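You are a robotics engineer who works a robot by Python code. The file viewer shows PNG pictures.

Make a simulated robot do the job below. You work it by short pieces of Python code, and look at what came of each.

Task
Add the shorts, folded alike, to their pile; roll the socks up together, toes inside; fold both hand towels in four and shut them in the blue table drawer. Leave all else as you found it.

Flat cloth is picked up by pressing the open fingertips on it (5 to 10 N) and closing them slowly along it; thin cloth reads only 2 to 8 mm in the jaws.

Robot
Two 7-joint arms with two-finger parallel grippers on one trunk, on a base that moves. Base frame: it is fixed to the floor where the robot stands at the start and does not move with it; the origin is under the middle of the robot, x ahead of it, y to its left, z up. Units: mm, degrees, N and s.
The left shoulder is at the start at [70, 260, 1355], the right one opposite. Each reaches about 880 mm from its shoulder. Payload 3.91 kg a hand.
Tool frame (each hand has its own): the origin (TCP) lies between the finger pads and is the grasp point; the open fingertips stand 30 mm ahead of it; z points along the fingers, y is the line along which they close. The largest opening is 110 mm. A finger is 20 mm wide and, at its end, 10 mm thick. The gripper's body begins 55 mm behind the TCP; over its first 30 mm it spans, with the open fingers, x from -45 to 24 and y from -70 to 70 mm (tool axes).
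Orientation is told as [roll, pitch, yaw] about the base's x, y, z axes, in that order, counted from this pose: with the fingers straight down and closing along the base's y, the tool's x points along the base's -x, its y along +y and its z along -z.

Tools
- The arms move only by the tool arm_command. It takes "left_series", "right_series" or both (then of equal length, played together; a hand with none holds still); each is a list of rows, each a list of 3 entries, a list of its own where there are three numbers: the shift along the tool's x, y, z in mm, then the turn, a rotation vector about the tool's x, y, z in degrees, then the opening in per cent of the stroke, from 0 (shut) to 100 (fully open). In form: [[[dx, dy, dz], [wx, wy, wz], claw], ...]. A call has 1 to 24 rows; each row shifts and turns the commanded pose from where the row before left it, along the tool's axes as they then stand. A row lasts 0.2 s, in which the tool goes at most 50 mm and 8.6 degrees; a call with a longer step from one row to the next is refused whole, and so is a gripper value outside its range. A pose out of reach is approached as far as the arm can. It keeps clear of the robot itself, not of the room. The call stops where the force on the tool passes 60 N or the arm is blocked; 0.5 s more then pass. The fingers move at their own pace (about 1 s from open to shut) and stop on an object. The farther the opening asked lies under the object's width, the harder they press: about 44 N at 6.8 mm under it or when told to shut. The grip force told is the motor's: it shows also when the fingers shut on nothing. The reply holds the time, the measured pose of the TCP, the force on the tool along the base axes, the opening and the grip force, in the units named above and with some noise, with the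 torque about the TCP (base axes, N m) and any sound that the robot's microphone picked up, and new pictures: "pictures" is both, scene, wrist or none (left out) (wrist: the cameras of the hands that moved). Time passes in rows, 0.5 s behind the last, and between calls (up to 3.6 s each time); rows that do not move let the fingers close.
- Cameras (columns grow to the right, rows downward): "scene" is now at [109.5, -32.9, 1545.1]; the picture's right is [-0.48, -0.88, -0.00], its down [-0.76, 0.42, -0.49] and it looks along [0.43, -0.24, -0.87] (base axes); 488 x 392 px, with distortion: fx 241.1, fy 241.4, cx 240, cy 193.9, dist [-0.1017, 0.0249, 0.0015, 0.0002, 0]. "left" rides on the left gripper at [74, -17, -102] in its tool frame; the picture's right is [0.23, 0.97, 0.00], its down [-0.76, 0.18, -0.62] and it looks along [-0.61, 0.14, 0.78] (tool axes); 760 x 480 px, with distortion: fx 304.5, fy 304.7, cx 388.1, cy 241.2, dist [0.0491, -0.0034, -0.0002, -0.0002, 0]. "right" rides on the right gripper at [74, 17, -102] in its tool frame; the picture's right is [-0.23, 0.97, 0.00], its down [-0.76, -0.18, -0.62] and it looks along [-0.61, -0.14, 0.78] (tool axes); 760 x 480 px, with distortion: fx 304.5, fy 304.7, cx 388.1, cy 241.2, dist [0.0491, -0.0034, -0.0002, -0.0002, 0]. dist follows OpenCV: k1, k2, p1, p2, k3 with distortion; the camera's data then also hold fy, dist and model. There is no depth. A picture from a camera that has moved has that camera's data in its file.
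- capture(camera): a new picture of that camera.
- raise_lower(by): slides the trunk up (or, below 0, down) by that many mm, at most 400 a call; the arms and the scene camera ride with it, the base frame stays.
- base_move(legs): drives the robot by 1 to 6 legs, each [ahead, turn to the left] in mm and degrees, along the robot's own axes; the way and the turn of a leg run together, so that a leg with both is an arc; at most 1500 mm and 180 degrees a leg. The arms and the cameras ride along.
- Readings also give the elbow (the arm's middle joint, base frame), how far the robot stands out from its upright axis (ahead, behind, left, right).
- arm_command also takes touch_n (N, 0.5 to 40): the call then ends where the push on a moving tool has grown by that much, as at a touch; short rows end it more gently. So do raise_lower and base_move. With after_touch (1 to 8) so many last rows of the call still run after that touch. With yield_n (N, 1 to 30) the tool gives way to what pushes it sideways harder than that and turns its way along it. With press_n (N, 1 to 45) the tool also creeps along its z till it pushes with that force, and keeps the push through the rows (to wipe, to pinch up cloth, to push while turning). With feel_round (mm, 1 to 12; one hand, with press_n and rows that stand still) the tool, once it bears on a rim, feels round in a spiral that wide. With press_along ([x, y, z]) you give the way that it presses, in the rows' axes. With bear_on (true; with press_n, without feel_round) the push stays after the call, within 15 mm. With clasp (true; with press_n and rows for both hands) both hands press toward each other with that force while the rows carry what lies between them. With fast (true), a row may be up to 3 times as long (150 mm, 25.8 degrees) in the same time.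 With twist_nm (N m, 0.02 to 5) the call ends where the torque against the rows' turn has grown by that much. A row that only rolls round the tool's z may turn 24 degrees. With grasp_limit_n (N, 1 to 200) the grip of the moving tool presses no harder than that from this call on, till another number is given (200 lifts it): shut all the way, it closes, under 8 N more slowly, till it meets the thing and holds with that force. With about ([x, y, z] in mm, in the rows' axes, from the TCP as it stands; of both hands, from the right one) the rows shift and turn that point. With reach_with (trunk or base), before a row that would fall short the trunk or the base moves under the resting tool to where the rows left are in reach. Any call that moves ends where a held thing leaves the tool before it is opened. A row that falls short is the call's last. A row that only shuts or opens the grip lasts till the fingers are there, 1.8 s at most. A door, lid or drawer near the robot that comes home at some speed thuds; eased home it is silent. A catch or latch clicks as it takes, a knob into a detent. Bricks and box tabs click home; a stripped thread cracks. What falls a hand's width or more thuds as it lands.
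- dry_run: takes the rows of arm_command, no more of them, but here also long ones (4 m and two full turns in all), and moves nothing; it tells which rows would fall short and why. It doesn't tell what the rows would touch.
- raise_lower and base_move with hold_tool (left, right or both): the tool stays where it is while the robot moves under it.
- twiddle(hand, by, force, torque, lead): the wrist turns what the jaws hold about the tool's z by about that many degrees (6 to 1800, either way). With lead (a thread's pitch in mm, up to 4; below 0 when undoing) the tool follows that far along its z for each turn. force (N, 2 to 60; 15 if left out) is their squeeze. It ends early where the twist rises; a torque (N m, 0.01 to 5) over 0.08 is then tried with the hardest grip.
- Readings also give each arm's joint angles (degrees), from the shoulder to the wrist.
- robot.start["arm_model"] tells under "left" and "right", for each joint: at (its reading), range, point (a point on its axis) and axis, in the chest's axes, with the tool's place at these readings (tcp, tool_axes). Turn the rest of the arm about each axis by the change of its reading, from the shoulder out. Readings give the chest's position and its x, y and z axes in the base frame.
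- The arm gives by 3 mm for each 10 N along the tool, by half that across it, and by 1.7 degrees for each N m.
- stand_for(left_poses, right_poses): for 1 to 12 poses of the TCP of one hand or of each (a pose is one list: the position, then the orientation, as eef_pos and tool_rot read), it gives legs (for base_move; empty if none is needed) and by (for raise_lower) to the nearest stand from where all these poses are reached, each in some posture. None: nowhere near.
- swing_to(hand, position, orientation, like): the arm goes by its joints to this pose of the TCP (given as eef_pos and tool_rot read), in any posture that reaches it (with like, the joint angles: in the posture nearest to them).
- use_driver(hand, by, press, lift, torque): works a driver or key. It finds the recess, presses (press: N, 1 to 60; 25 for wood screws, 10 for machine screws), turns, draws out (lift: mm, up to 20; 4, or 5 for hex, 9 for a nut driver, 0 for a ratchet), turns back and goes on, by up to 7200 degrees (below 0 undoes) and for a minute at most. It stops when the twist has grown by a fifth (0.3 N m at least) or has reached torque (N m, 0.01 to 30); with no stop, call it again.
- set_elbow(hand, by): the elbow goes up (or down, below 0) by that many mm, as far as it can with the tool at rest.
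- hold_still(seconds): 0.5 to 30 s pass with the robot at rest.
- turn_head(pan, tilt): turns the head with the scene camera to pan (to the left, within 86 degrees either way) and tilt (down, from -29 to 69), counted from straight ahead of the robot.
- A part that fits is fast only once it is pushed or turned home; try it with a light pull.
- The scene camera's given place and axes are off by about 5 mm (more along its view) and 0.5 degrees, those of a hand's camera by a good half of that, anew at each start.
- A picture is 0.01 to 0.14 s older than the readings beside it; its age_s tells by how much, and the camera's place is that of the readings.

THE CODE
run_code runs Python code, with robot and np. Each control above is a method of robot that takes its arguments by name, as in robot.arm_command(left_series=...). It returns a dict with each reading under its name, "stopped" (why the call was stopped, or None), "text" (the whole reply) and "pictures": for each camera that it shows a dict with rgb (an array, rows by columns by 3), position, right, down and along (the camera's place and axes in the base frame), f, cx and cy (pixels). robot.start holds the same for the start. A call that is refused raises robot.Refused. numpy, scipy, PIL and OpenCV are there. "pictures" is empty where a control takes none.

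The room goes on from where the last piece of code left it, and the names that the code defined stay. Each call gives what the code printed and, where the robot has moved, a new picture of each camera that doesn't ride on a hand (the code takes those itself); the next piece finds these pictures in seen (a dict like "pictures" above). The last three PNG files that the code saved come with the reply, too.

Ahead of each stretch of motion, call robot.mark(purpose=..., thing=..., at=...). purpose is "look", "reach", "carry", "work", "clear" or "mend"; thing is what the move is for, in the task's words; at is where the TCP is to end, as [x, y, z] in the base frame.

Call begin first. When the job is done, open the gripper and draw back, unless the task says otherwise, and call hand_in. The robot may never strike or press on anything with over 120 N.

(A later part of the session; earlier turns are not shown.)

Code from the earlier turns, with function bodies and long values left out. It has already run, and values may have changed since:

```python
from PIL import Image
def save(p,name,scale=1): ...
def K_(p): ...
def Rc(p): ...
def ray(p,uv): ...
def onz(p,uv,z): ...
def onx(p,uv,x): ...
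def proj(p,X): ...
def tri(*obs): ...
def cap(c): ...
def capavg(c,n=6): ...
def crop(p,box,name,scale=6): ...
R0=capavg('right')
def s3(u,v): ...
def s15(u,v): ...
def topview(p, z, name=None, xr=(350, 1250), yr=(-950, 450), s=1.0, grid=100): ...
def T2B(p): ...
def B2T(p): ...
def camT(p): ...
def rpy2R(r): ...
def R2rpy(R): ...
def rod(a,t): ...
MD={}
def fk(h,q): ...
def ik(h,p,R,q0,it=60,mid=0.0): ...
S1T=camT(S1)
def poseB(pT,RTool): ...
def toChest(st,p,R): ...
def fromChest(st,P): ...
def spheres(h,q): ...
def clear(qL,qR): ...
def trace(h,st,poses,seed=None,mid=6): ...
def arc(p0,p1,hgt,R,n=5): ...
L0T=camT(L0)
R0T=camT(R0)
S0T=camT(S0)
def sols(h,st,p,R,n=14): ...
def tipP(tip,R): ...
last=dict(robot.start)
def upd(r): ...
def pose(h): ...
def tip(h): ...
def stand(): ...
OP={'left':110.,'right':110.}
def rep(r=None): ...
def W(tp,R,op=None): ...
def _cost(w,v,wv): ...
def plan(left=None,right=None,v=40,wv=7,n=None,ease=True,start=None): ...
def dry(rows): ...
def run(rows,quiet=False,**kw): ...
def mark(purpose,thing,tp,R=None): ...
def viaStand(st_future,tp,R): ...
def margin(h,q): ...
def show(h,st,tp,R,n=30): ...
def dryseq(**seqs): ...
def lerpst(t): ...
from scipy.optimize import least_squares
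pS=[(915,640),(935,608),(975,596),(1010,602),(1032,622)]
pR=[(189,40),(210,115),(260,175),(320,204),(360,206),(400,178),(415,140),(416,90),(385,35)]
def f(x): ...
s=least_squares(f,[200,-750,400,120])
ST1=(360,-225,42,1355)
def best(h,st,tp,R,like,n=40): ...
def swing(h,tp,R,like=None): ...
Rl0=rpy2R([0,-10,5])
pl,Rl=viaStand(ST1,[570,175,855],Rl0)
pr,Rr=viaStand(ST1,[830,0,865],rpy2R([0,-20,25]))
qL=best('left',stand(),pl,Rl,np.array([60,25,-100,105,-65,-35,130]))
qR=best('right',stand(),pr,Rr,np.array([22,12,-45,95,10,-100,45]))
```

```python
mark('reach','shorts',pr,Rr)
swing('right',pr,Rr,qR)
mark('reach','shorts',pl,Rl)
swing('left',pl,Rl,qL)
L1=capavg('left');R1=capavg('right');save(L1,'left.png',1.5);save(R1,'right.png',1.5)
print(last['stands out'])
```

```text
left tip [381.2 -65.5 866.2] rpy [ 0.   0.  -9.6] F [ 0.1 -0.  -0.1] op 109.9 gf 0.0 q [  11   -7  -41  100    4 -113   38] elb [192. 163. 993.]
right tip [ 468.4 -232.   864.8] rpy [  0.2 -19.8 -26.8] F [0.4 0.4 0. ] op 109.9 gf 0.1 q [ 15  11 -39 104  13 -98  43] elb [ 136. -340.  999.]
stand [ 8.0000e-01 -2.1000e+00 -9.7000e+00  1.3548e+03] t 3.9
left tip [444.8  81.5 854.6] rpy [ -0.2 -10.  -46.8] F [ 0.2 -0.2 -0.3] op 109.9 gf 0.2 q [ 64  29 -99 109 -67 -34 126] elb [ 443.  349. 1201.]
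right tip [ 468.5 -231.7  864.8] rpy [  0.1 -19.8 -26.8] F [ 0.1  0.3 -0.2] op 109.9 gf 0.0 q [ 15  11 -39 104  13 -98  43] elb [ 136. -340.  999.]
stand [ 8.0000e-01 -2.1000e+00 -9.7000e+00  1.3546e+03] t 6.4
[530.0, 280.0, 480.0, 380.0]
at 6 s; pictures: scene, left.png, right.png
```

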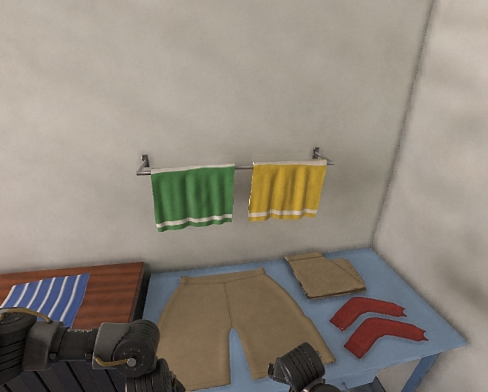

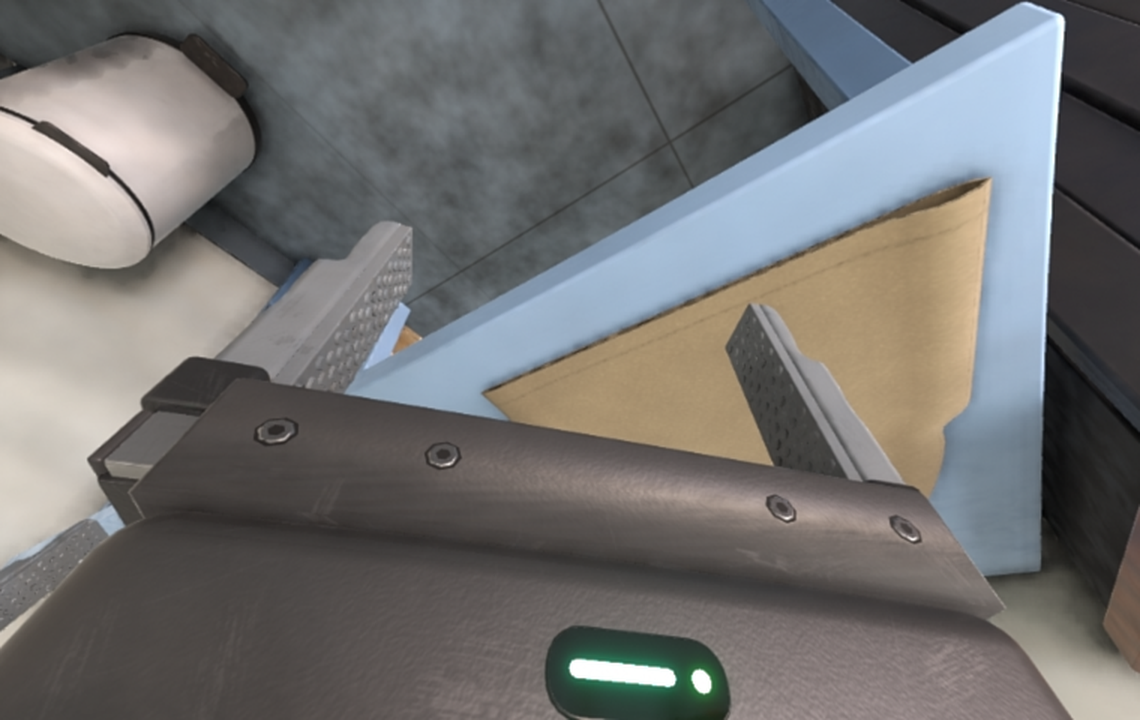

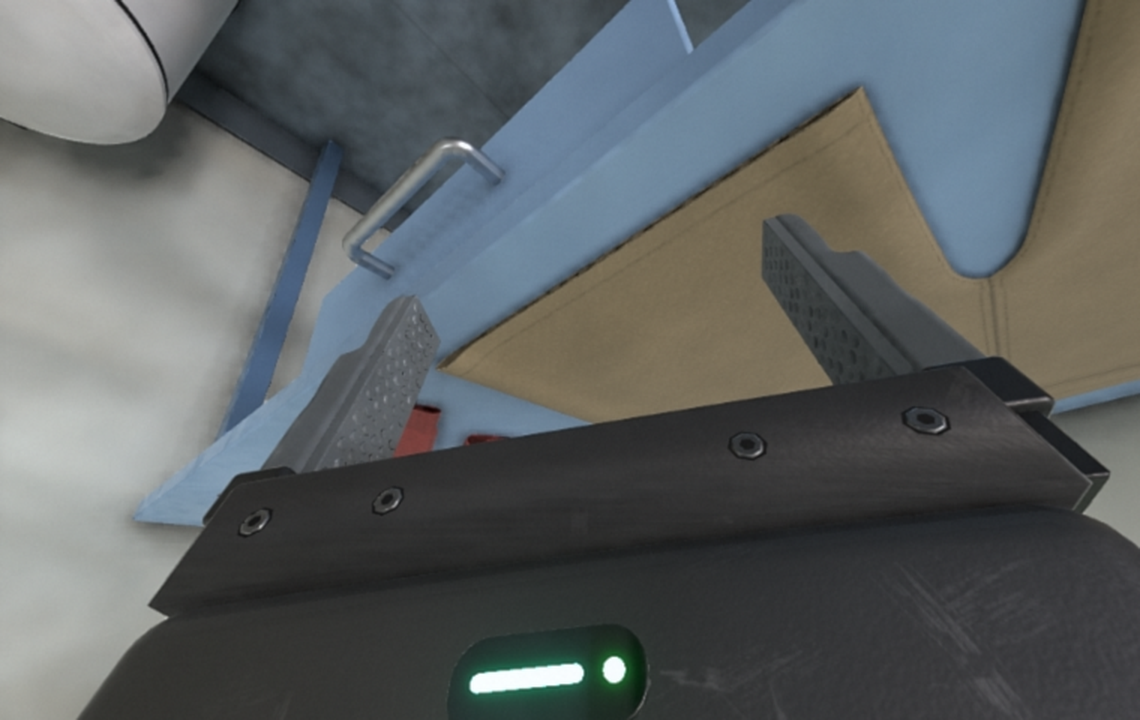

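```python
L1T=camT(L1);R1T=camT(R1)
print('hemL',tri((L0T,s15(986,446)),(L1T,s15(991,178))))
print('inner hemL',tri((L0T,s15(570,423)),(L1T,s15(482,392))))
print('table FL top',tri((L0T,s15(1058,391)),(L1T,s15(1063,15))))
print('hemR',tri((L0T,s15(0,408)),(R1T,s15(438,368))), onz(R1T,s15(438,368),780))
print('inner hemR',onz(R1T,s15(862,86),780),'crotch',onz(R1T,s15(978,277),780))
print('handle post L',tri((L0T,s15(238,298)),(R1T,s15(497,177))),'post R',tri((L0T,s15(50,288)),(R1T,s15(388,273)),(R0T,s15(656,375))))
print('bar L',tri((L0T,s15(222,257)),(R1T,s15(452,146))),'bar R',tri((L0T,s15(16,243)),(R1T,s15(350,243)),(R0T,s15(647,346))))
print('drawer BR',tri((R0T,s15(527,380)),(R1T,s15(324,297))))
print('pedal',[onz(L1T,s15(*uv),25).round() for uv in[(193,35),(247,85)]])
for psi2,b0 in((0,-225),(-10,-225),(-15,-225),(0,-260),(-10,-260)):
  ST1=(360,b0,42,1355);ST2=(360,b0,psi2,1355)
  for rpe in ([0,-10,0],[0,-25,0],[-15,-15,0]):
    Rr1=[0,-22,12]
    sl=[(ST1,[575,185,780],[0,-10,5]),(ST1,[575,130,850],[0,-10,5]),(ST1,[575,0,900],[0,-10,5]),(lerpst(.5),[575,-40,900],[0,-10,5]),(ST2,[575,-90,900],rpe),(ST2,[575,-250,870],rpe),(ST2,[575,-320,830],rpe),(ST2,[575,-365,790],rpe)]
    sr=[(ST1,[990,70,780],Rr1),(ST1,[985,40,820],Rr1),(ST1,[980,-40,850],[0,-28,10]),(lerpst(.5),[980,-60,850],[0,-28,10]),(ST2,[980,-90,850],[0,-28,10]),(ST2,[985,-180,830],[0,-28,10]),(ST2,[990,-220,810],[0,-28,10]),(ST2,[990,-245,790],[0,-28,10])]
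    print(psi2,b0,rpe,dryseq(left=sl,right=sr).replace('with reach_with the robot looks for a place from which the rows are in reach',''))
```

```text
hemL (array([531., 217., 785.]), [0.5, 0.5])
inner hemL (array([531.5, -64.5, 780.7]), [0.8, 0.8])
table FL top (array([485.6, 238.3, 777.9]), [0.9, 0.9])
hemR (array([ 541.5, -423. ,  777.1]), [1.0, 1.0]) [ 539.55267422 -418.24489741  780.        ]
inner hemR [ 532.45614286 -130.6503745   780.        ] crotch [ 715.97134317 -100.99982301  780.        ]
handle post L (array([ 498.5, -311.3,  700.3]), [0.6, 0.6]) post R (array([ 502.9, -442.3,  695.4]), [1.3, 0.9, 1.3])
bar L (array([ 475. , -325.4,  680.7]), [1.2, 1.2]) bar R (array([ 469.3, -439.4,  694.2]), [1.4, 2.8, 2.6])
drawer BR (array([ 505.5, -574.6,  641. ]), [0.6, 0.6])
pedal [array([ 169., -589.,   25.]), array([ 257., -589.,   25.])]
0 -225 [0, -10, 0] left hand would fall short: row 3, 4, 5, 6, 7, 8 (row 3: joint 5, 7 at its end (1 is at the shoulder); short by 12.0 mm and 0.0 degrees; the last pose is in reach with the trunk moved by -800.0 mm; )
0 -225 [0, -25, 0] left hand would fall short: row 3, 4, 5, 6, 7, 8 (row 3: joint 5, 7 at its end (1 is at the shoulder); short by 12.0 mm and 0.0 degrees; no clear posture reaches the last pose from here; it does with the tool turned by [-14.0, 0.0, -6.0] degrees about the base axes; )
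0 -225 [-15, -15, 0] left hand would fall short: row 3, 4, 5, 6, 7, 8 (row 3: joint 5, 7 at its end (1 is at the shoulder); short by 12.0 mm and 0.0 degrees; another posture of the arm reaches the last pose; )
-10 -225 [0, -10, 0] left hand would fall short: row 3, 4, 5, 6, 7, 8 (row 3: joint 5, 7 at its end (1 is at the shoulder); short by 12.0 mm and 0.0 degrees; another posture of the arm reaches the last pose; )
right hand would fall short: row 5, 6 (row 5: the arm would meet the robot's body; short by 95.0 mm and 10.0 degrees; another posture of the arm reaches the last pose; )
-10 -225 [0, -25, 0] left hand would fall short: row 3, 4, 5, 6, 7, 8 (row 3: joint 5, 7 at its end (1 is at the shoulder); short by 12.0 mm and 0.0 degrees; no clear posture reaches the last pose from here; it does with the base -100.0 mm ahead and 0.0 to the left; it does with the tool turned by [-13.0, -2.0, -6.0] degrees about the base axes; )
right hand would fall short: row 5, 6 (row 5: the arm would meet the robot's body; short by 95.0 mm and 10.0 degrees; another posture of the arm reaches the last pose; )
-10 -225 [-15, -15, 0] left hand would fall short: row 3, 4, 5, 6, 7, 8 (row 3: joint 5, 7 at its end (1 is at the shoulder); short by 12.0 mm and 0.0 degrees; another posture of the arm reaches the last pose; )
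right hand would fall short: row 5, 6 (row 5: the arm would meet the robot's body; short by 95.0 mm and 10.0 degrees; another posture of the arm reaches the last pose; )
-15 -225 [0, -10, 0] left hand would fall short: row 3, 4, 5, 6, 7, 8 (row 3: joint 5, 7 at its end (1 is at the shoulder); short by 12.0 mm and 0.0 degrees; another posture of the arm reaches the last pose; )
right hand would fall short: row 5, 6, 7, 8 (row 5: the arm would meet the robot's body; short by 151.0 mm and 15.0 degrees; the last pose is in reach with the trunk moved by -100.0 mm; )
-15 -225 [0, -25, 0] left hand would fall short: row 3, 4, 5, 6, 7, 8 (row 3: joint 5, 7 at its end (1 is at the shoulder); short by 12.0 mm and 0.0 degrees; another posture of the arm reaches the last pose; )
right hand would fall short: row 5, 6, 7, 8 (row 5: the arm would meet the robot's body; short by 151.0 mm and 15.0 degrees; the last pose is in reach with the trunk moved by -100.0 mm; )
-15 -225 [-15, -15, 0] left hand would fall short: row 3, 4, 5, 6, 7, 8 (row 3: joint 5, 7 at its end (1 is at the shoulder); short by 12.0 mm and 0.0 degrees; another posture of the arm reaches the last pose; )
right hand would fall short: row 5, 6, 7, 8 (row 5: the arm would meet the robot's body; short by 151.0 mm and 15.0 degrees; the last pose is in reach with the trunk moved by -100.0 mm; )
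0 -260 [0, -10, 0] left hand would fall short: row 4, 5, 6, 7, 8 (row 4: joint 5, 7 at its end (1 is at the shoulder); short by 85.0 mm and 19.0 degrees; another posture of the arm reaches the last pose; )
right hand would fall short: row 5, 6 (row 5: the arm would meet the robot's body; short by 41.0 mm and 4.0 degrees; another posture of the arm reaches the last pose; )
0 -260 [0, -25, 0] left hand would fall short: row 4, 5, 6, 7, 8 (row 4: joint 5, 7 at its end (1 is at the shoulder); short by 85.0 mm and 19.0 degrees; another posture of the arm reaches the last pose; )
right hand would fall short: row 5, 6 (row 5: the arm would meet the robot's body; short by 41.0 mm and 4.0 degrees; another posture of the arm reaches the last pose; )
0 -260 [-15, -15, 0] left hand would fall short: row 4, 5, 6, 7, 8 (row 4: joint 5, 7 at its end (1 is at the shoulder); short by 85.0 mm and 19.0 degrees; another posture of the arm reaches the last pose; )
right hand would fall short: row 5, 6 (row 5: the arm would meet the robot's body; short by 41.0 mm and 4.0 degrees; another posture of the arm reaches the last pose; )
-10 -260 [0, -10, 0] left hand would fall short: row 4, 5, 6, 7, 8 (row 4: joint 5, 7 at its end (1 is at the shoulder); short by 110.0 mm and 24.0 degrees; another posture of the arm reaches the last pose; )
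right hand would fall short: row 5, 6, 7, 8 (row 5: the arm would meet the robot's body; short by 150.0 mm and 15.0 degrees; the last pose is in reach with the trunk moved by -100.0 mm; )
-10 -260 [0, -25, 0] left hand would fall short: row 4, 5, 6, 7, 8 (row 4: joint 5, 7 at its end (1 is at the shoulder); short by 110.0 mm and 24.0 degrees; another posture of the arm reaches the last pose; )
right hand would fall short: row 5, 6, 7, 8 (row 5: the arm would meet the robot's body; short by 150.0 mm and 15.0 degrees; the last pose is in reach with the trunk moved by -100.0 mm; )
-10 -260 [-15, -15, 0] left hand would fall short: row 4, 5, 6, 7, 8 (row 4: joint 5, 7 at its end (1 is at the shoulder); short by 110.0 mm and 24.0 degrees; another posture of the arm reaches the last pose; )
right hand would fall short: row 5, 6, 7, 8 (row 5: the arm would meet the robot's body; short by 150.0 mm and 15.0 degrees; the last pose is in reach with the trunk moved by -100.0 mm; )
at 6 s; pictures: scene
```

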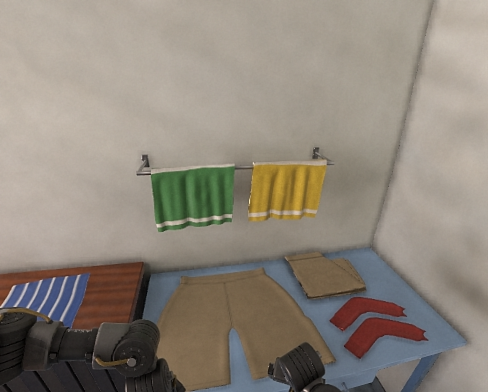

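```python
FL=np.diag([-1.,-1,1])
def fl(rp): return rpy2R(rp)@FL
def short(t): return t.replace('with reach_with the robot looks for a place from which the rows are in reach','').replace('(1 is at the shoulder)','').replace('hand would fall short','')
for psi2,b0,a0 in((5,-225,360),(0,-225,360),(-10,-225,360),(0,-225,330),(-8,-200,330)):
  ST1=(a0,b0,42,1355);ST2=(a0,b0,psi2,1355)
  for rpe in ([0,0,0],[0,-15,0],[-15,-10,0],[-25,0,0]):
    Rr1=[0,-22,12]
    sl=[(ST1,[575,185,830],[0,-10,-90]),(ST1,[575,185,780],fl([0,-10,5])),(ST1,[575,130,850],fl([0,-10,5])),(ST1,[575,0,890],fl([0,-10,5])),(lerpst(.5),[575,-60,890],fl([0,-10,5])),(ST2,[575,-170,880],fl(rpe)),(ST2,[575,-250,860],fl(rpe)),(ST2,[575,-320,830],fl(rpe)),(ST2,[575,-365,790],fl(rpe))]
    sr=[(ST1,[980,70,830],Rr1),(ST1,[990,70,780],Rr1),(ST1,[985,40,820],Rr1),(ST1,[980,-40,850],[0,-28,10]),(lerpst(.5),[980,-80,850],[0,-28,10]),(ST2,[980,-140,850],[0,-28,10]),(ST2,[985,-180,830],[0,-28,10]),(ST2,[990,-220,810],[0,-28,10]),(ST2,[990,-245,790],[0,-28,10])]
    print(psi2,b0,a0,rpe,short(dryseq(left=sl,right=sr)))
```

```text
5 -225 360 [0, 0, 0] left : row 8, 9 (row 8: the arm would meet the robot's body; short by 56.0 mm and 0.0 degrees; the last pose is in reach with the trunk moved by -750.0 mm; )
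5 -225 360 [0, -15, 0] left : row 6, 7, 8, 9 (row 6: joint 2, 5 at its end ; short by 19.0 mm and 5.0 degrees; no clear posture reaches the last pose from here; it does with the tool turned by [-14.0, 1.0, -4.0] degrees about the base axes; )
5 -225 360 [-15, -10, 0] left : row 9 (row 9: the arm would meet the robot's body; short by 19.0 mm and 0.0 degrees; another posture of the arm reaches the last pose; )
5 -225 360 [-25, 0, 0] every row is in reach
0 -225 360 [0, 0, 0] left : row 8, 9 (row 8: the arm would meet the robot's body; short by 27.0 mm and 0.0 degrees; the last pose is in reach with the trunk moved by -750.0 mm; )
0 -225 360 [0, -15, 0] left : row 6, 7, 8, 9 (row 6: the arm would meet the robot's body; short by 22.0 mm and 7.0 degrees; the last pose is in reach with the trunk moved by -800.0 mm; )
0 -225 360 [-15, -10, 0] every row is in reach
0 -225 360 [-25, 0, 0] every row is in reach
-10 -225 360 [0, 0, 0] left : row 8, 9 (row 8: the arm would meet the other arm; short by 10.0 mm and 0.0 degrees; the last pose is in reach with the trunk moved by -400.0 mm; )
right : row 6, 7 (row 6: the arm would meet the robot's body; short by 33.0 mm and 4.0 degrees; another posture of the arm reaches the last pose; )
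-10 -225 360 [0, -15, 0] left : row 6, 7, 8, 9 (row 6: the arm would meet the robot's body; short by 31.0 mm and 13.0 degrees; another posture of the arm reaches the last pose; )
right : row 6, 7 (row 6: the arm would meet the robot's body; short by 33.0 mm and 4.0 degrees; another posture of the arm reaches the last pose; )
-10 -225 360 [-15, -10, 0] left : row 6, 7 (row 6: the arm would meet the robot's body; short by 18.0 mm and 9.0 degrees; another posture of the arm reaches the last pose; )
right : row 6, 7 (row 6: the arm would meet the robot's body; short by 33.0 mm and 4.0 degrees; another posture of the arm reaches the last pose; )
-10 -225 360 [-25, 0, 0] right : row 6, 7 (row 6: the arm would meet the robot's body; short by 33.0 mm and 4.0 degrees; another posture of the arm reaches the last pose; )
0 -225 330 [0, 0, 0] left : row 8, 9 (row 8: the arm would meet the other arm; short by 48.0 mm and 0.0 degrees; the last pose is in reach with the trunk moved by -550.0 mm; )
0 -225 330 [0, -15, 0] left : row 7, 8, 9 (row 7: joint 2, 5 at its end ; short by 72.0 mm and 0.0 degrees; no clear posture reaches the last pose from here; it does with the base -200.0 mm ahead and 0.0 to the left and the trunk moved by -300.0; it does with the tool turned by [-10.0, -11.0, -3.0] degrees about the base axes; )
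0 -225 330 [-15, -10, 0] every row is in reach
0 -225 330 [-25, 0, 0] every row is in reach
-8 -200 330 [0, 0, 0] left : row 8, 9 (row 8: the arm would meet the other arm; short by 50.0 mm and 0.0 degrees; the last pose is in reach with the trunk moved by -550.0 mm; )
right : row 6 (row 6: the arm would meet the robot's body; short by 11.0 mm and 1.0 degrees; another posture of the arm reaches the last pose; )
-8 -200 330 [0, -15, 0] left : row 6, 7, 8, 9 (row 6: joint 2, 5 at its end ; short by 6.0 mm and 2.0 degrees; the last pose is in reach with the trunk moved by -800.0 mm; )
right : row 6 (row 6: the arm would meet the robot's body; short by 11.0 mm and 1.0 degrees; another posture of the arm reaches the last pose; )
-8 -200 330 [-15, -10, 0] right : row 6 (row 6: the arm would meet the robot's body; short by 11.0 mm and 1.0 degrees; another posture of the arm reaches the last pose; )
-8 -200 330 [-25, 0, 0] right : row 6 (row 6: the arm would meet the robot's body; short by 11.0 mm and 1.0 degrees; another posture of the arm reaches the last pose; )
at 6 s; pictures: scene
```

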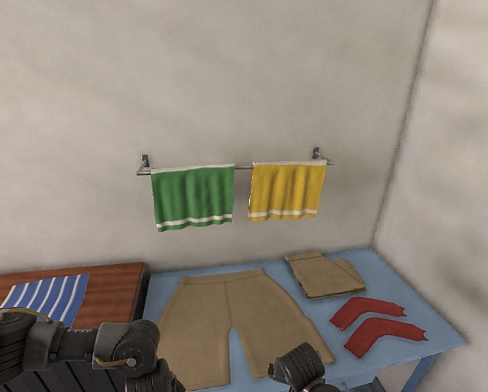

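```python
mark('reach','shorts',tip('left'),pose('left')[1])
o=np.linspace(100,40/1.1,9)[1:]
rows={'left':[[[0,0,0],[0,0,22.5],float(x)] for x in o],'right':[[[0,0,0],[0,0,0],float(x)] for x in o]}
r=run(rows)
L2=capavg('left');save(L2,'left.png',1.5)
```

```text
left joints allow a turn about the tool's z of : [130.0, -230.0]
   right joints allow a turn about the tool's z of : [160.0, -270.0]
left tip [445.2  81.1 855. ] rpy [  0.    9.9 133.1] F [ 0.3 -0.1 -0.1] op 40.2 gf 0.0 q [  78   24 -122  110  -51  -29  -47] elb [ 475.  315. 1266.]
right tip [ 469.1 -231.8  864.5] rpy [  0.1 -19.8 -26.8] F [-0.1  0.5 -0.3] op 39.9 gf 0.0 q [ 15  11 -39 104  13 -98  43] elb [ 137. -341.  999.]
stand [ 8.0000e-01 -2.1000e+00 -9.7000e+00  1.3546e+03] t 8.7
at 9 s; pictures: scene, left.png
```

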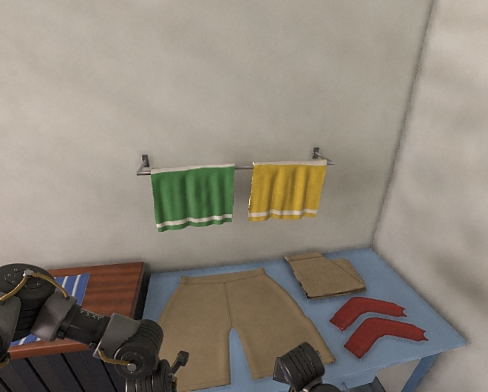

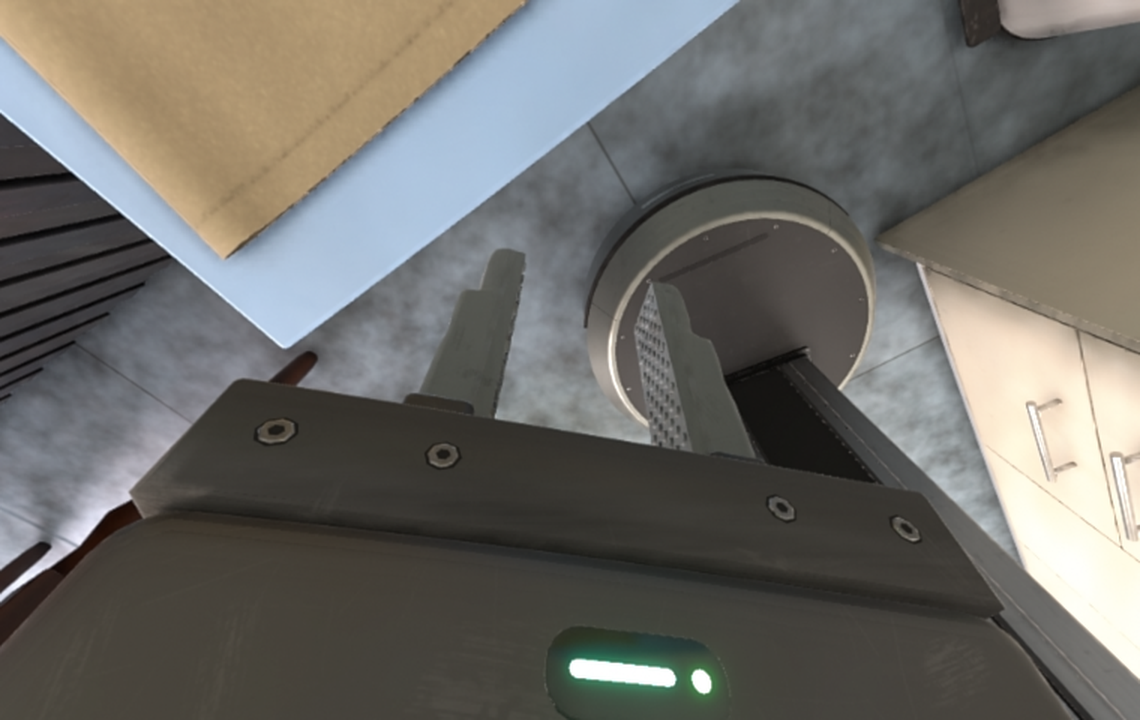

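```python
L2T=camT(L2)
print('cab corner',onz(L2T,s15(878,243),0).round(),'side',onz(L2T,s15(1130,90),0).round(),'front',onz(L2T,s15(1020,570),80).round(),onz(L2T,s15(918,266),80).round())
for z in (60,150,200): print(z,[onz(L2T,s15(*uv),z).round() for uv in[(585,320),(625,215),(740,170),(850,215),(876,290)]])
for z in (150,200,250):print('col',z,[onz(L2T,s15(*uv),z).round() for uv in[(806,348),(727,374)]], 'top',[onz(L2T,s15(*uv),z).round() for uv in[(608,350),(760,212),(873,290)]])
print('hemL',tri((L1T,s15(991,178)),(L2T,s15(224,260))),'FL',tri((L1T,s15(1063,15)),(L2T,s15(285,347))))
```

```text
cab corner [-114. -365.    0.] side [ -96. -822.    0.] front [-1320.  -378.    80.] [-162. -385.   80.]
60 [array([127., 252.,  60.]), array([270.,  60.,  60.]), array([ 215., -163.,   60.]), array([  11., -310.,   60.]), array([-179., -307.,   60.])]
150 [array([162., 233., 150.]), array([291.,  60., 150.]), array([ 241., -142.,  150.]), array([  57., -275.,  150.]), array([-115., -272.,  150.])]
200 [array([181., 223., 200.]), array([303.,  60., 200.]), array([ 256., -131.,  200.]), array([  83., -256.,  200.]), array([ -79., -253.,  200.])]
col 150 [array([-160., -113.,  150.]), array([-122.,   51.,  150.])] top [array([ 77., 231., 150.]), array([ 156., -144.,  150.]), array([-111., -267.,  150.])]
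col 200 [array([-121., -103.,  200.]), array([-86.,  51., 200.])] top [array([102., 221., 200.]), array([ 176., -132.,  200.]), array([ -76., -248.,  200.])]
col 250 [array([-83., -93., 250.]), array([-49.,  51., 250.])] top [array([126., 211., 250.]), array([ 195., -120.,  250.]), array([ -40., -229.,  250.])]
hemL (array([524.4, 213.9, 791.6]), [0.3, 0.3]) FL (array([481.8, 235.8, 782.1]), [0.3, 0.3])
at 9 s; pictures: none, as the robot has not moved
```

```python
def simlegs(st,legs,n=12):
    a,b,ps,zc=st;out=[st]
    for d,t in legs:
        for i in range(n):
            m=np.radians(ps+t/n/2);a+=d/n*np.cos(m);b+=d/n*np.sin(m);ps+=t/n;out.append((a,b,ps,zc))
    return out
def boxd(S,lo,hi):
    d=np.maximum(np.maximum(np.array(lo)-S[:,:3],S[:,:3]-np.array(hi)),0);return (np.linalg.norm(d,axis=1)-S[:,3]).min()
OBS=dict(cab=([-2000,-1000,0],[-100,-365,2200]),towel=([900,-530,1080],[1080,200,1350]),counter=([600,280,0],[1100,2000,930]),wallR=([-500,-2000,0],[2000,-920,2500]),wall=([1070,-2000,0],[2000,2000,2500]),table=([480,-915,750],[1065,243,779]))
def roomclear(st,qs=None):
    qs=qs or {h:last[h+'_joint angles'] for h in MD}
    S=np.vstack([spheres(h,qs[h]) for h in qs]);S[:,:3]=fromChest(st,S[:,:3])
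    o={k:boxd(S,*v) for k,v in OBS.items()}
    B=np.array([[st[0],st[1],20,282.]])
    o['b_cab']=boxd(B,*OBS['cab']);o['b_bin']=boxd(B,[160,-900,0],[270,-580,300]);o['b_leg']=boxd(B,[510,190,0],[560,240,300])
    return o
def checklegs(legs):
    sts=simlegs(stand(),legs);cs=[roomclear(s) for s in sts]
    print(np.round(sts[-1],1),{k:round(min(c[k] for c in cs)) for k in cs[0]})
def solve_legs(target,t1,d3,st=None):
    st=st or stand()
    def L(x): return [[x[0],t1],[x[1],0],[d3,target[2]-st[2]-t1]]
    s=least_squares(lambda x:np.array(simlegs(st,L(x))[-1][:2])-target[:2],[150,100]);return np.round(L(s.x),1).tolist()
for t1,d3 in((-45,160),(-45,200),(-50,200),(-40,130)):
    lg=solve_legs(np.array([355,-230,42]),t1,d3);print(lg);checklegs(lg)
```

```text
[[137.9, -45.0], [172.3, 0.0], [160.0, 96.7]]
[ 355.  -230.    42.  1354.6] {'cab': -1, 'towel': 40, 'counter': 62, 'wallR': 186, 'wall': 203, 'table': 74, 'b_cab': 61, 'b_bin': 44, 'b_leg': 166}
[[66.9, -45.0], [212.7, 0.0], [200.0, 96.7]]
[ 355.  -230.    42.  1354.6] {'cab': -49, 'towel': 68, 'counter': 62, 'wallR': 190, 'wall': 206, 'table': 74, 'b_cab': 35, 'b_bin': 38, 'b_leg': 166}
[[134.8, -50.0], [146.7, 0.0], [200.0, 101.7]]
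[ 355.  -230.    42.  1354.6] {'cab': -29, 'towel': 61, 'counter': 62, 'wallR': 189, 'wall': 205, 'table': 74, 'b_cab': 43, 'b_bin': 39, 'b_leg': 166}
[[116.5, -40.0], [214.5, 0.0], [130.0, 91.7]]
[ 355.1 -230.    42.  1354.6] {'cab': 9, 'towel': 22, 'counter': 62, 'wallR': 190, 'wall': 192, 'table': 74, 'b_cab': 69, 'b_bin': 48, 'b_leg': 166}
at 9 s; pictures: none, as the robot has not moved
```

```python
tg=np.array([355,-225,42]);st=stand();bestl=[]
for d0 in (0,40,80,120):
  for t1 in(-45,-55,-65,-75):
    for d3 in (100,150,200):
        def L(x): return ([[d0,0]] if d0 else [])+[[x[0],t1],[x[1],0],[d3,tg[2]-st[2]-t1]]
        s=least_squares(lambda x:np.array(simlegs(st,L(x))[-1][:2])-tg[:2],[150,100])
        if s.x.min()<0: continue
        cs=[roomclear(x) for x in simlegs(st,L(s.x),6)];c={k:round(min(c[k] for c in cs)) for k in cs[0]}
        bestl.append((min(c['cab'],c['towel'],c['b_bin']+10),np.round(L(s.x),1).tolist(),c))
bestl.sort(key=lambda x:-x[0])
for b in bestl[:5]:print(b)
```

```text
(25, [[272.7, -55.0], [42.9, 0.0], [150.0, 106.7]], {'cab': 46, 'towel': 25, 'counter': 59, 'wallR': 188, 'wall': 195, 'table': 74, 'b_cab': 86, 'b_bin': 54, 'b_leg': 161})
(25, [[40.0, 0.0], [199.0, -55.0], [82.9, 0.0], [150.0, 106.7]], {'cab': 30, 'towel': 25, 'counter': 59, 'wallR': 188, 'wall': 195, 'table': 74, 'b_cab': 86, 'b_bin': 54, 'b_leg': 157})
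(18, [[163.4, -45.0], [151.2, 0.0], [150.0, 96.7]], {'cab': 18, 'towel': 32, 'counter': 59, 'wallR': 190, 'wall': 202, 'table': 74, 'b_cab': 71, 'b_bin': 51, 'b_leg': 161})
(14, [[80.0, 0.0], [125.2, -55.0], [122.9, 0.0], [150.0, 106.7]], {'cab': 14, 'towel': 25, 'counter': 59, 'wallR': 188, 'wall': 195, 'table': 74, 'b_cab': 86, 'b_bin': 54, 'b_leg': 150})
(12, [[40.0, 0.0], [274.5, -65.0], [6.4, 0.0], [150.0, 116.7]], {'cab': 22, 'towel': 12, 'counter': 59, 'wallR': 186, 'wall': 182, 'table': 74, 'b_cab': 95, 'b_bin': 56, 'b_leg': 149})
at 9 s; pictures: none, as the robot has not moved
```

```python
mark('reach','shorts',[570,175,855])
r=upd(robot.base_move(legs=[[272,-55],[43,0],[150,106.7]]));rep(r)
r=upd(robot.turn_head(pan=-32,tilt=55))
S2=camT(capavg('scene'));save(S2,'scene.png',3)
L3=camT(capavg('left'));save(L3,'left.png',1.5)
R3=camT(capavg('right'));save(R3,'right.png',1.5)
```

```text
cut short : leg 3
left tip [558.9 187.6 854.5] rpy [ 1.000e-01  1.000e+01 -1.731e+02] F [ 0.3  0.2 -0.3] op 40.2 gf 0.0 q [  78   24 -121  110  -51  -29  -48] elb [ 388.  350. 1266.]
right tip [824.6  21.8 864.5] rpy [ -0.1 -19.8  26.8] F [-0.4  0.3 -0.1] op 39.9 gf 0.1 q [ 15  11 -39 104  13 -98  44] elb [ 716. -311.  999.]
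stand [ 364.9 -213.9   43.9 1354.6] t 16.3
at 18 s; pictures: scene, scene.png, left.png, right.png
```

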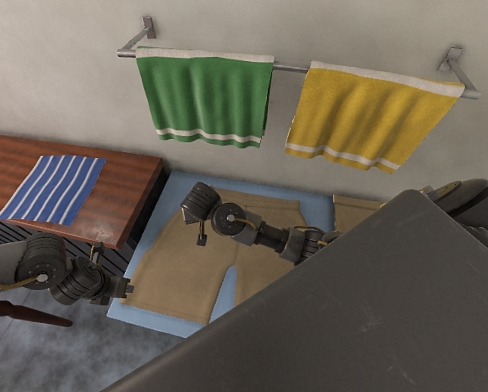

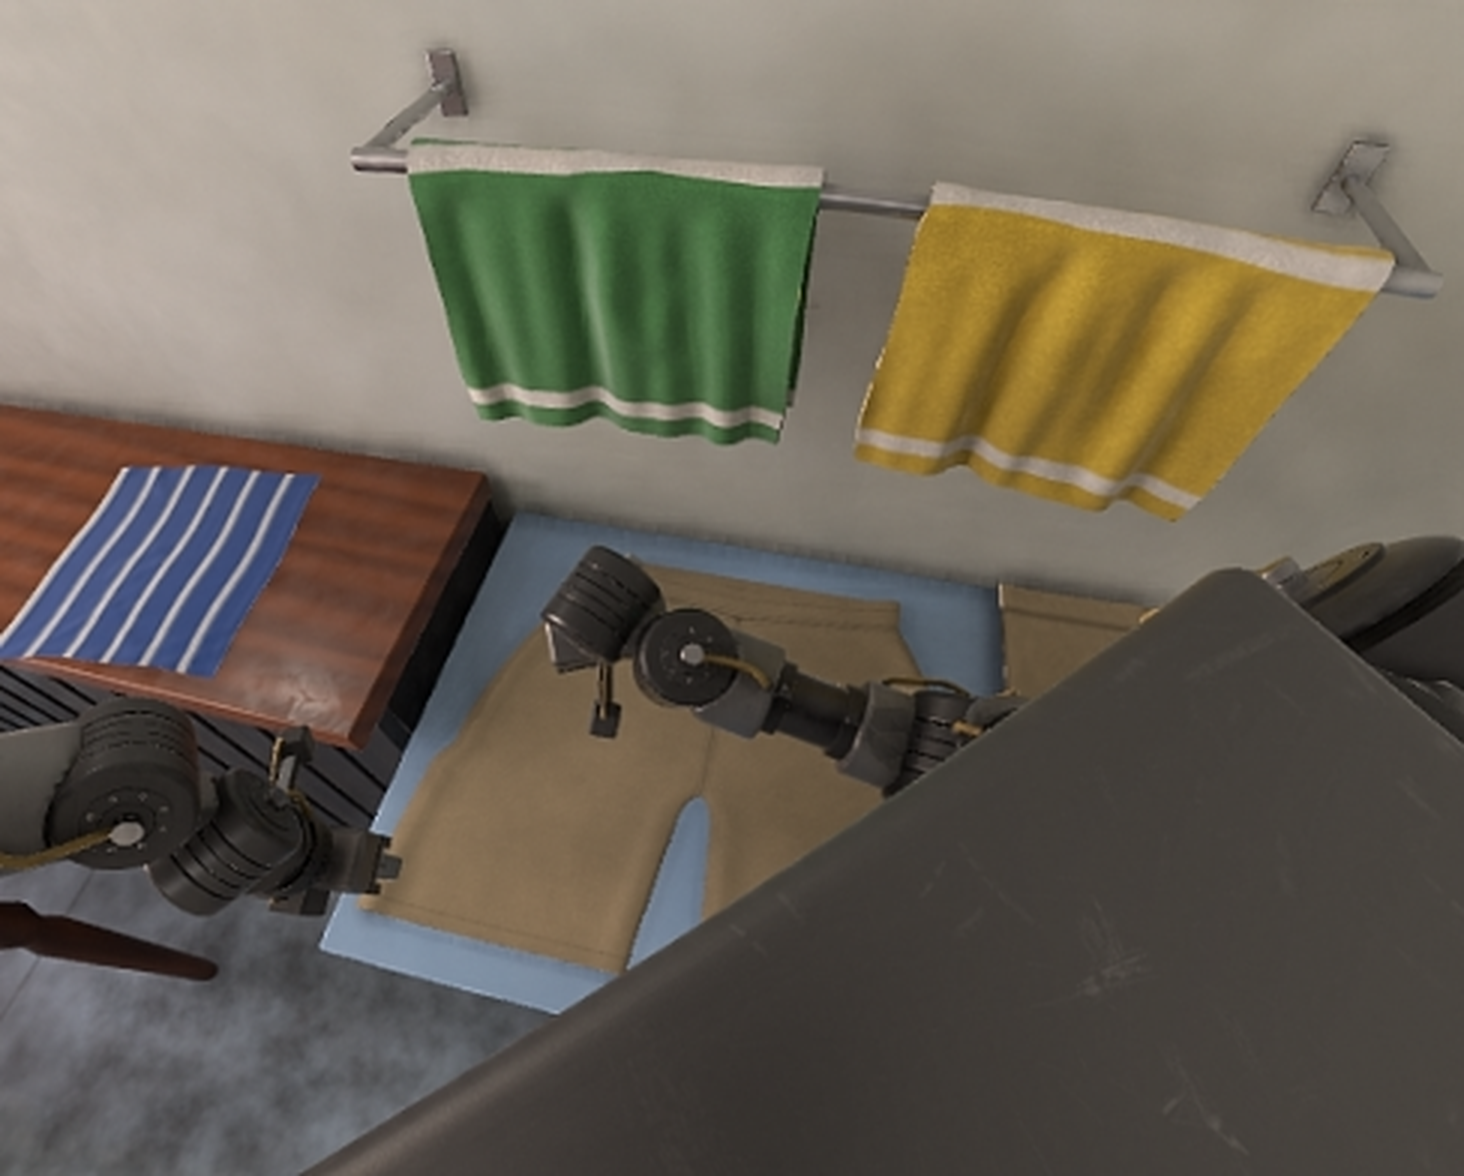

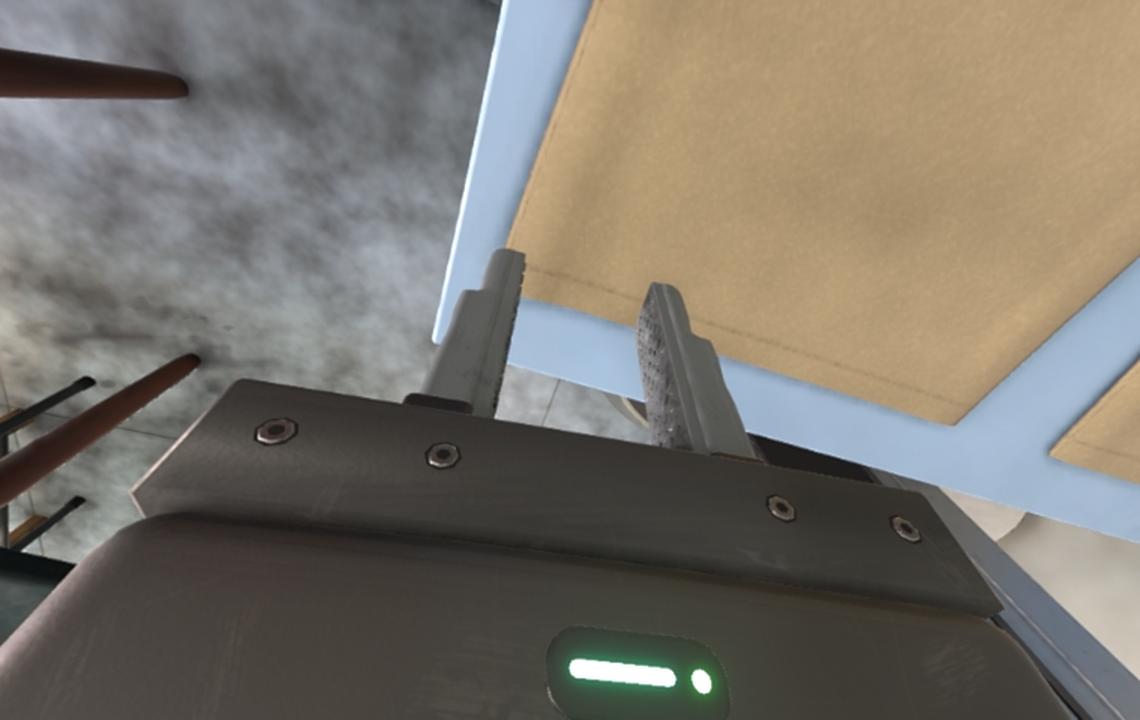

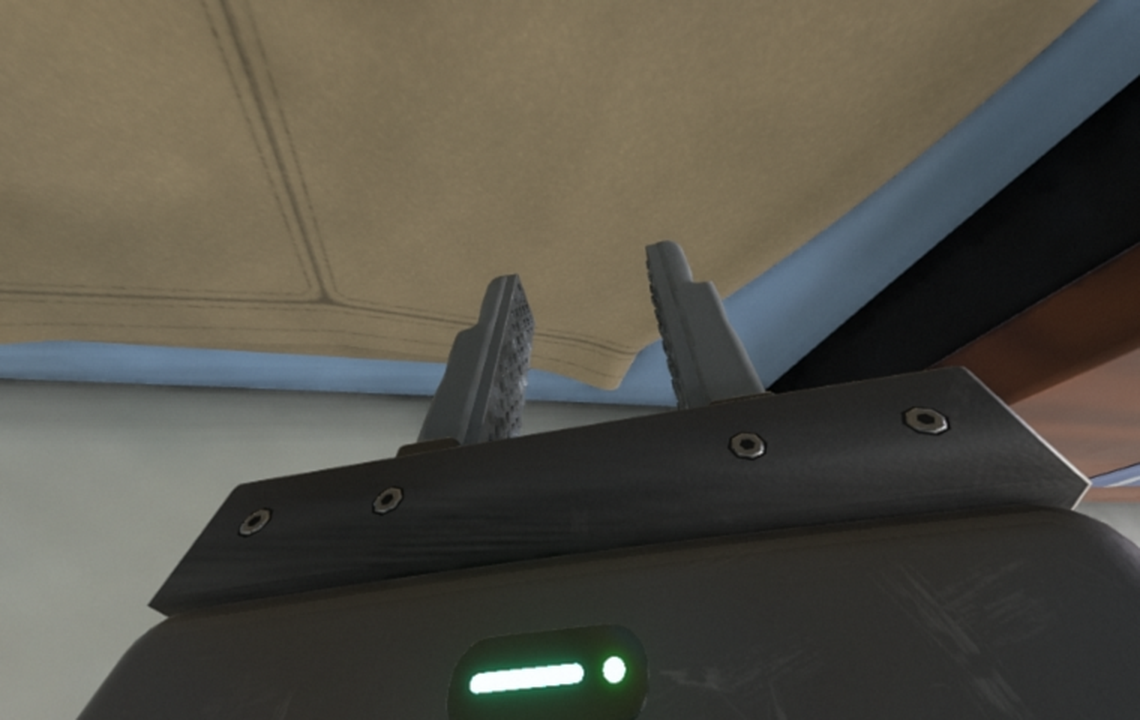

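```python
print('FL',onz(L3,s15(433,342),779).round(),onz(S2,s3(320,947),779).round())
print('hemL',onz(S2,s3(360,908),783).round(),'inner hemL',onz(L3,s15(957,426),780).round(),onz(S2,s3(626,969),780).round(),'innerR',onz(L3,s15(1049,455),780).round())
print('side',[onz(L3,s15(*uv),783).round() for uv in[(507,246),(550,125),(592,0)]],'hem',[onz(L3,s15(*uv),781).round() for uv in[(525,299),(640,331)]])
print('waistL',tri((R3,s15(614,390)),(S0T,s3(229,459)),(S1T,s3(544,829))),onz(R3,s15(614,390),783).round())
print('band L',onz(R3,s15(638,352),783).round(),'seam T',onz(R3,s15(327,301),783).round(),'side',[onz(R3,s15(*uv),783).round() for uv in[(660,338),(724,301),(900,170)]])
print('waistR',tri((S2,s3(899,602)),(S0T,s3(474,337)),(S1T,s3(790,804))))
print('pile BL',tri((S2,s3(1000,584)),(S0T,s3(527,278)),(S1T,s3(853,770))))
for nm,a,b in(('railL',(353,158),(410,520)),('railR',(1440,285),(1002,491)),('plateL',(446,82),(433,483)),('plateR',(1352,177),(948,460)),('gTL',(411,146),(453,507)),('gTR',(822,170),(703,494)),('yTL',(935,183),(759,488)),('yTR',(1393,256),(978,481)),('gBL',(483,420),(474,697)),('gBR',(778,443),(695,665)),('yBL',(855,459),(745,663)),('yBR',(1177,521),(947,651))):
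    print(nm,tri((S2,s3(*a)),(S1T,s3(*b))))
topview(R3,783,'top.png',xr=(800,1100),yr=(-150,250),s=2.5,grid=50)
```

```text
FL [481. 239. 779.] [479. 245. 779.]
hemL [523. 219. 783.] inner hemL [526. -66. 780.] [532. -61. 780.] innerR [ 525. -134.  780.]
side [array([544., 216., 783.]), array([598., 212., 783.]), array([641., 210., 783.])] hem [array([521., 201., 781.]), array([523., 139., 781.])]
waistL (array([1013.5,  103.2,  791.9]), [1.8, 3.3, 4.9]) [1031.  108.  783.]
band L [973. 108. 783.] seam T [947. -91. 783.] side [array([954., 117., 783.]), array([909., 143., 783.]), array([809., 178., 783.])]
waistR (array([1010.9, -285.7,  784.9]), [0.8, 2.0, 2.6])
pile BL (array([1048.8, -406.4,  808.3]), [2.1, 4.3, 6.1])
railL (array([ 919.4,  188.8, 1332.3]), [0.2, 0.2])
railR (array([ 933.4, -519.4, 1324.8]), [3.3, 3.3])
plateL (array([1075. ,  194.4, 1326.6]), [0.3, 0.3])
plateR (array([1089.8, -520.6, 1320.6]), [2.2, 2.2])
gTL (array([ 921.2,  141. , 1342.6]), [0.6, 0.6])
gTR (array([ 936.2, -135.8, 1338.5]), [2.1, 2.1])
yTL (array([ 947.2, -206. , 1336.3]), [0.6, 0.6])
yTR (array([ 937. , -485. , 1337.1]), [2.0, 2.0])
gBL (array([ 912. ,  150.3, 1101.5]), [2.1, 2.1])
gBR (array([ 918.1, -122.7, 1117.9]), [1.1, 1.1])
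yBL (array([ 918.4, -188.1, 1113.5]), [2.2, 2.2])
yBR (array([ 911.5, -461.2, 1108.9]), [0.5, 0.5])
at 18 s; pictures: top.png
```

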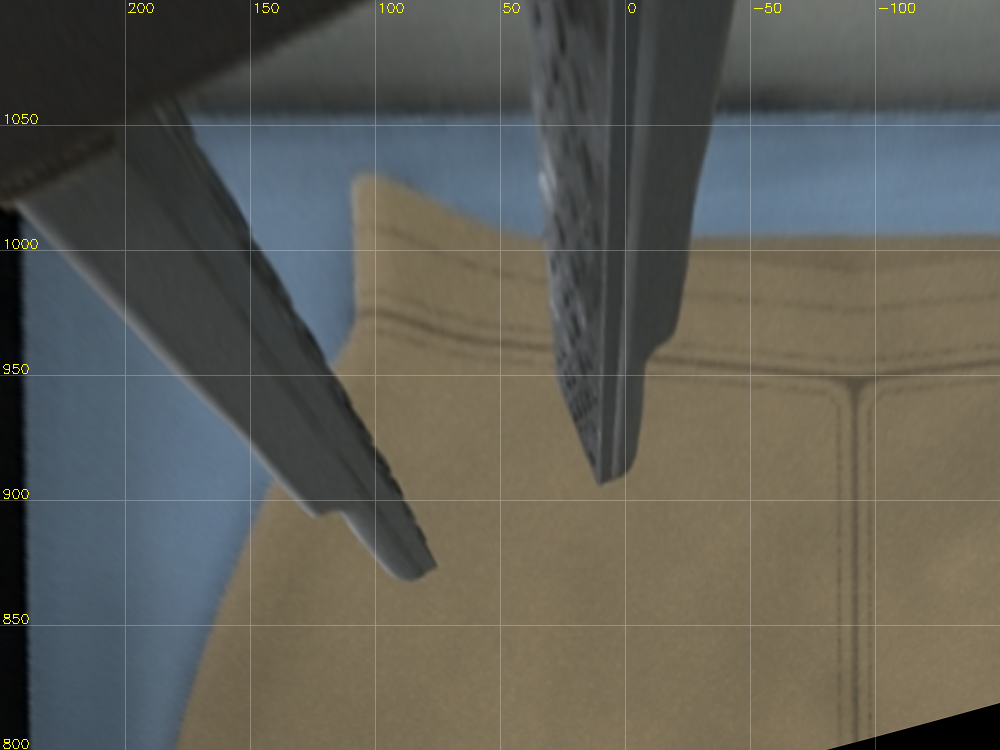

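```python
Rl0=fl([0,-6,0]);Rr1=rpy2R([0,-22,10])
gl=np.array([553,182,780.]);gr=np.array([988,69,782.])
rows=plan(left=[W([555,184,840],Rl0),W(gl-18*Rl0[:,2],Rl0)],right=[W([945,60,838],Rr1),W(gr-18*Rr1[:,2],Rr1)],v=35)
print(len(rows['left']),dry(rows))
mark('reach','shorts',gl,Rl0)
r=run(rows)
def still(hs,n): return {h:[[[0,0,0],[0,0,0],OP[h]/1.1]]*n for h in hs}
def views(hs=('left','right'),name='hands.png',n=3,sc=1.0):
    ps=[camT(capavg(h,n)) for h in hs]
    im=np.vstack([p['rgb'] for p in ps]) if len(ps)<2 else np.hstack([p['rgb'] for p in ps])
    im=Image.fromarray(im);im=im.resize((int(im.width*sc),int(im.height*sc)),Image.LANCZOS);im.save(name);return ps
La,Ra=views()
a=topview(La,785,xr=(480,680),yr=(100,280),s=3,grid=20);b=topview(Ra,785,xr=(880,1080),yr=(-20,160),s=3,grid=20)
Image.fromarray(np.hstack([a,b])).save('top.png')
```

```text
7 every row is in reach
   left joints allow a turn about the tool's z of : [120.0, -250.0]
   right joints allow a turn about the tool's z of : [110.0, -360.0]
left tip [551.1 182.1 798. ] rpy [ -0.2   6.  179.9] F [0.  0.1 0.2] op 40.2 gf 0.2 q [  72   21 -124  101  -47  -26  -60] elb [ 397.  333. 1229.]
right tip [980.9  67.8 798.8] rpy [ -0.1 -22.   10. ] F [ 0.3 -0.1 -0.2] op 39.9 gf 0.0 q [ 30   3 -26  61  13 -75  45] elb [ 750. -214. 1040.]
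stand [ 364.9 -213.9   43.9 1354.6] t 19.7
at 20 s; pictures: scene, hands.png, top.png
```

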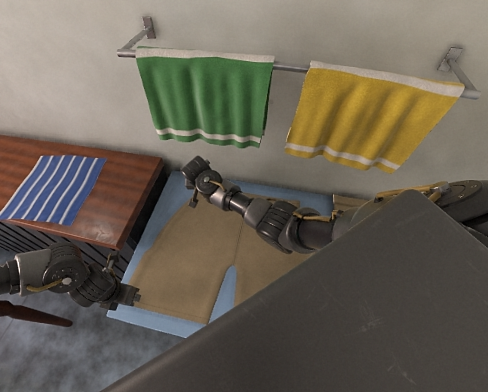

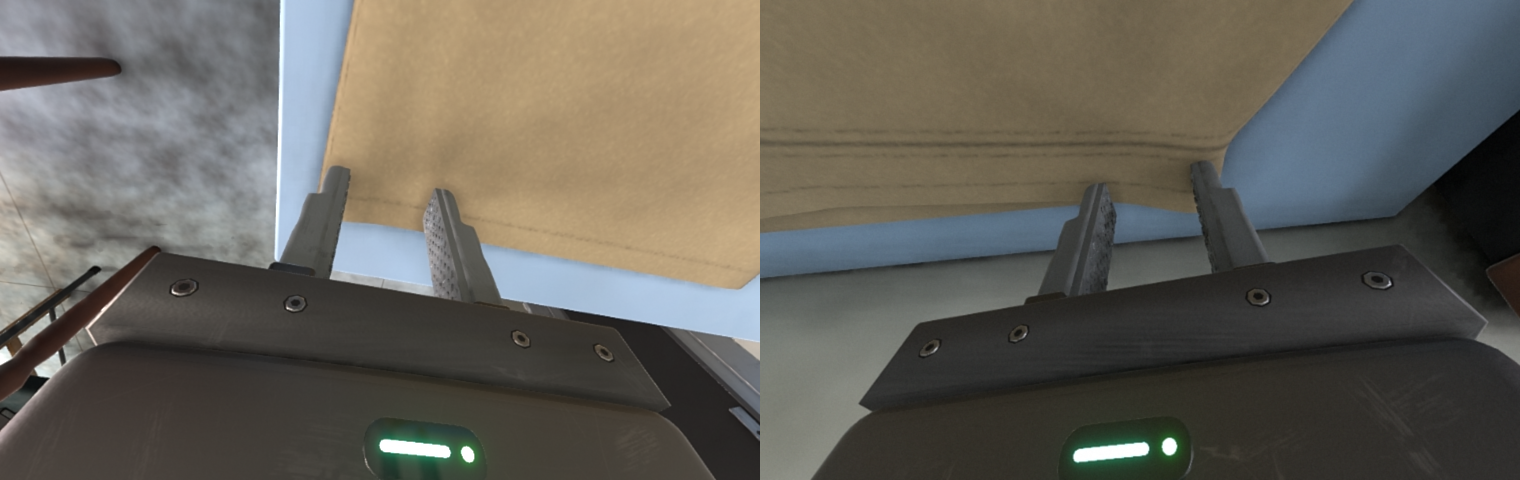

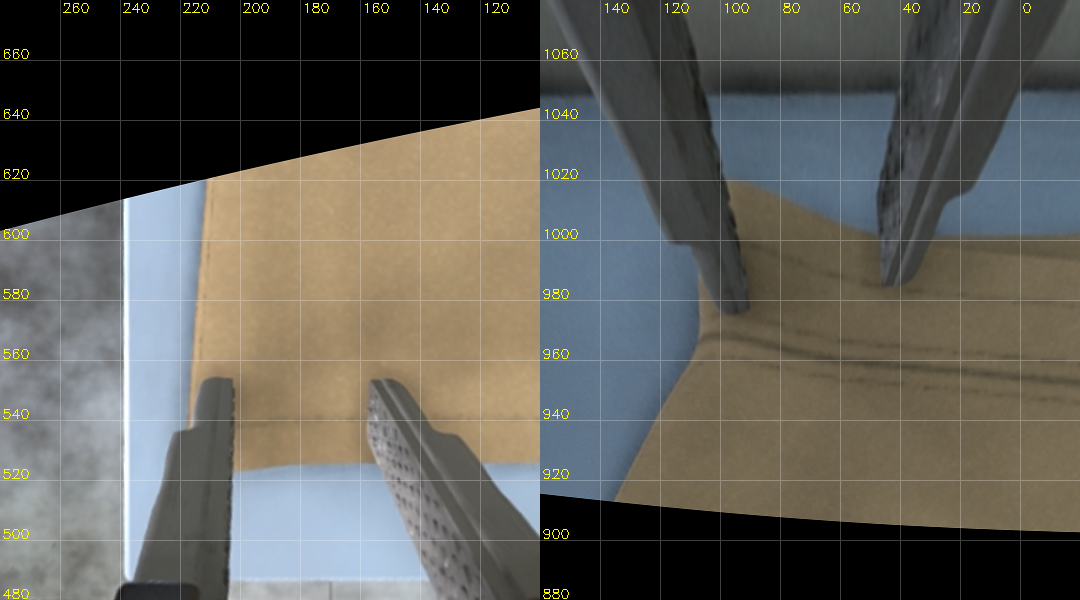

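```python
mark('reach','shorts',gl,Rl0)
r=run(still(['left','right'],8),press_n=7)
def pinchrows(h,toward=None,step=5.0,op=None):
    op=OP[h] if op is None else op
    n=int(round(op/step));R=pose(h)[1];d=np.zeros(3)
    if toward is not None: d[1]=np.sign(R[:,1]@np.array(toward,float))*op/n/2
    return [[d.tolist(),[0,0,0],float(op*(1-(i+1)/n)/1.1)] for i in range(n)]+[[[0,0,0],[0,0,0],0.]]*2
Lb,Rb=views()
```

```text
left_mean force : [0.08, 0.38, 0.71]
   right_mean force : [-0.65, -0.16, 1.53]
   left joints allow a turn about the tool's z of : [120.0, -260.0]
   right joints allow a turn about the tool's z of : [110.0, -360.0]
left tip [552.4 182.1 783.3] rpy [ -0.2   6.1 179.9] F [0.2 0.6 3.4] op 40.2 gf 0.1 q [  71   20 -124   98  -46  -26  -62] elb [ 398.  328. 1218.]
right tip [986.   69.3 787. ] rpy [  0. -22.  10.] F [-1.7 -0.8  5.1] op 39.9 gf 0.0 q [ 31   2 -25  57  12 -72  45] elb [ 750. -207. 1044.]
stand [ 364.9 -214.    43.9 1354.7] t 21.7
at 22 s; pictures: scene, hands.png
```

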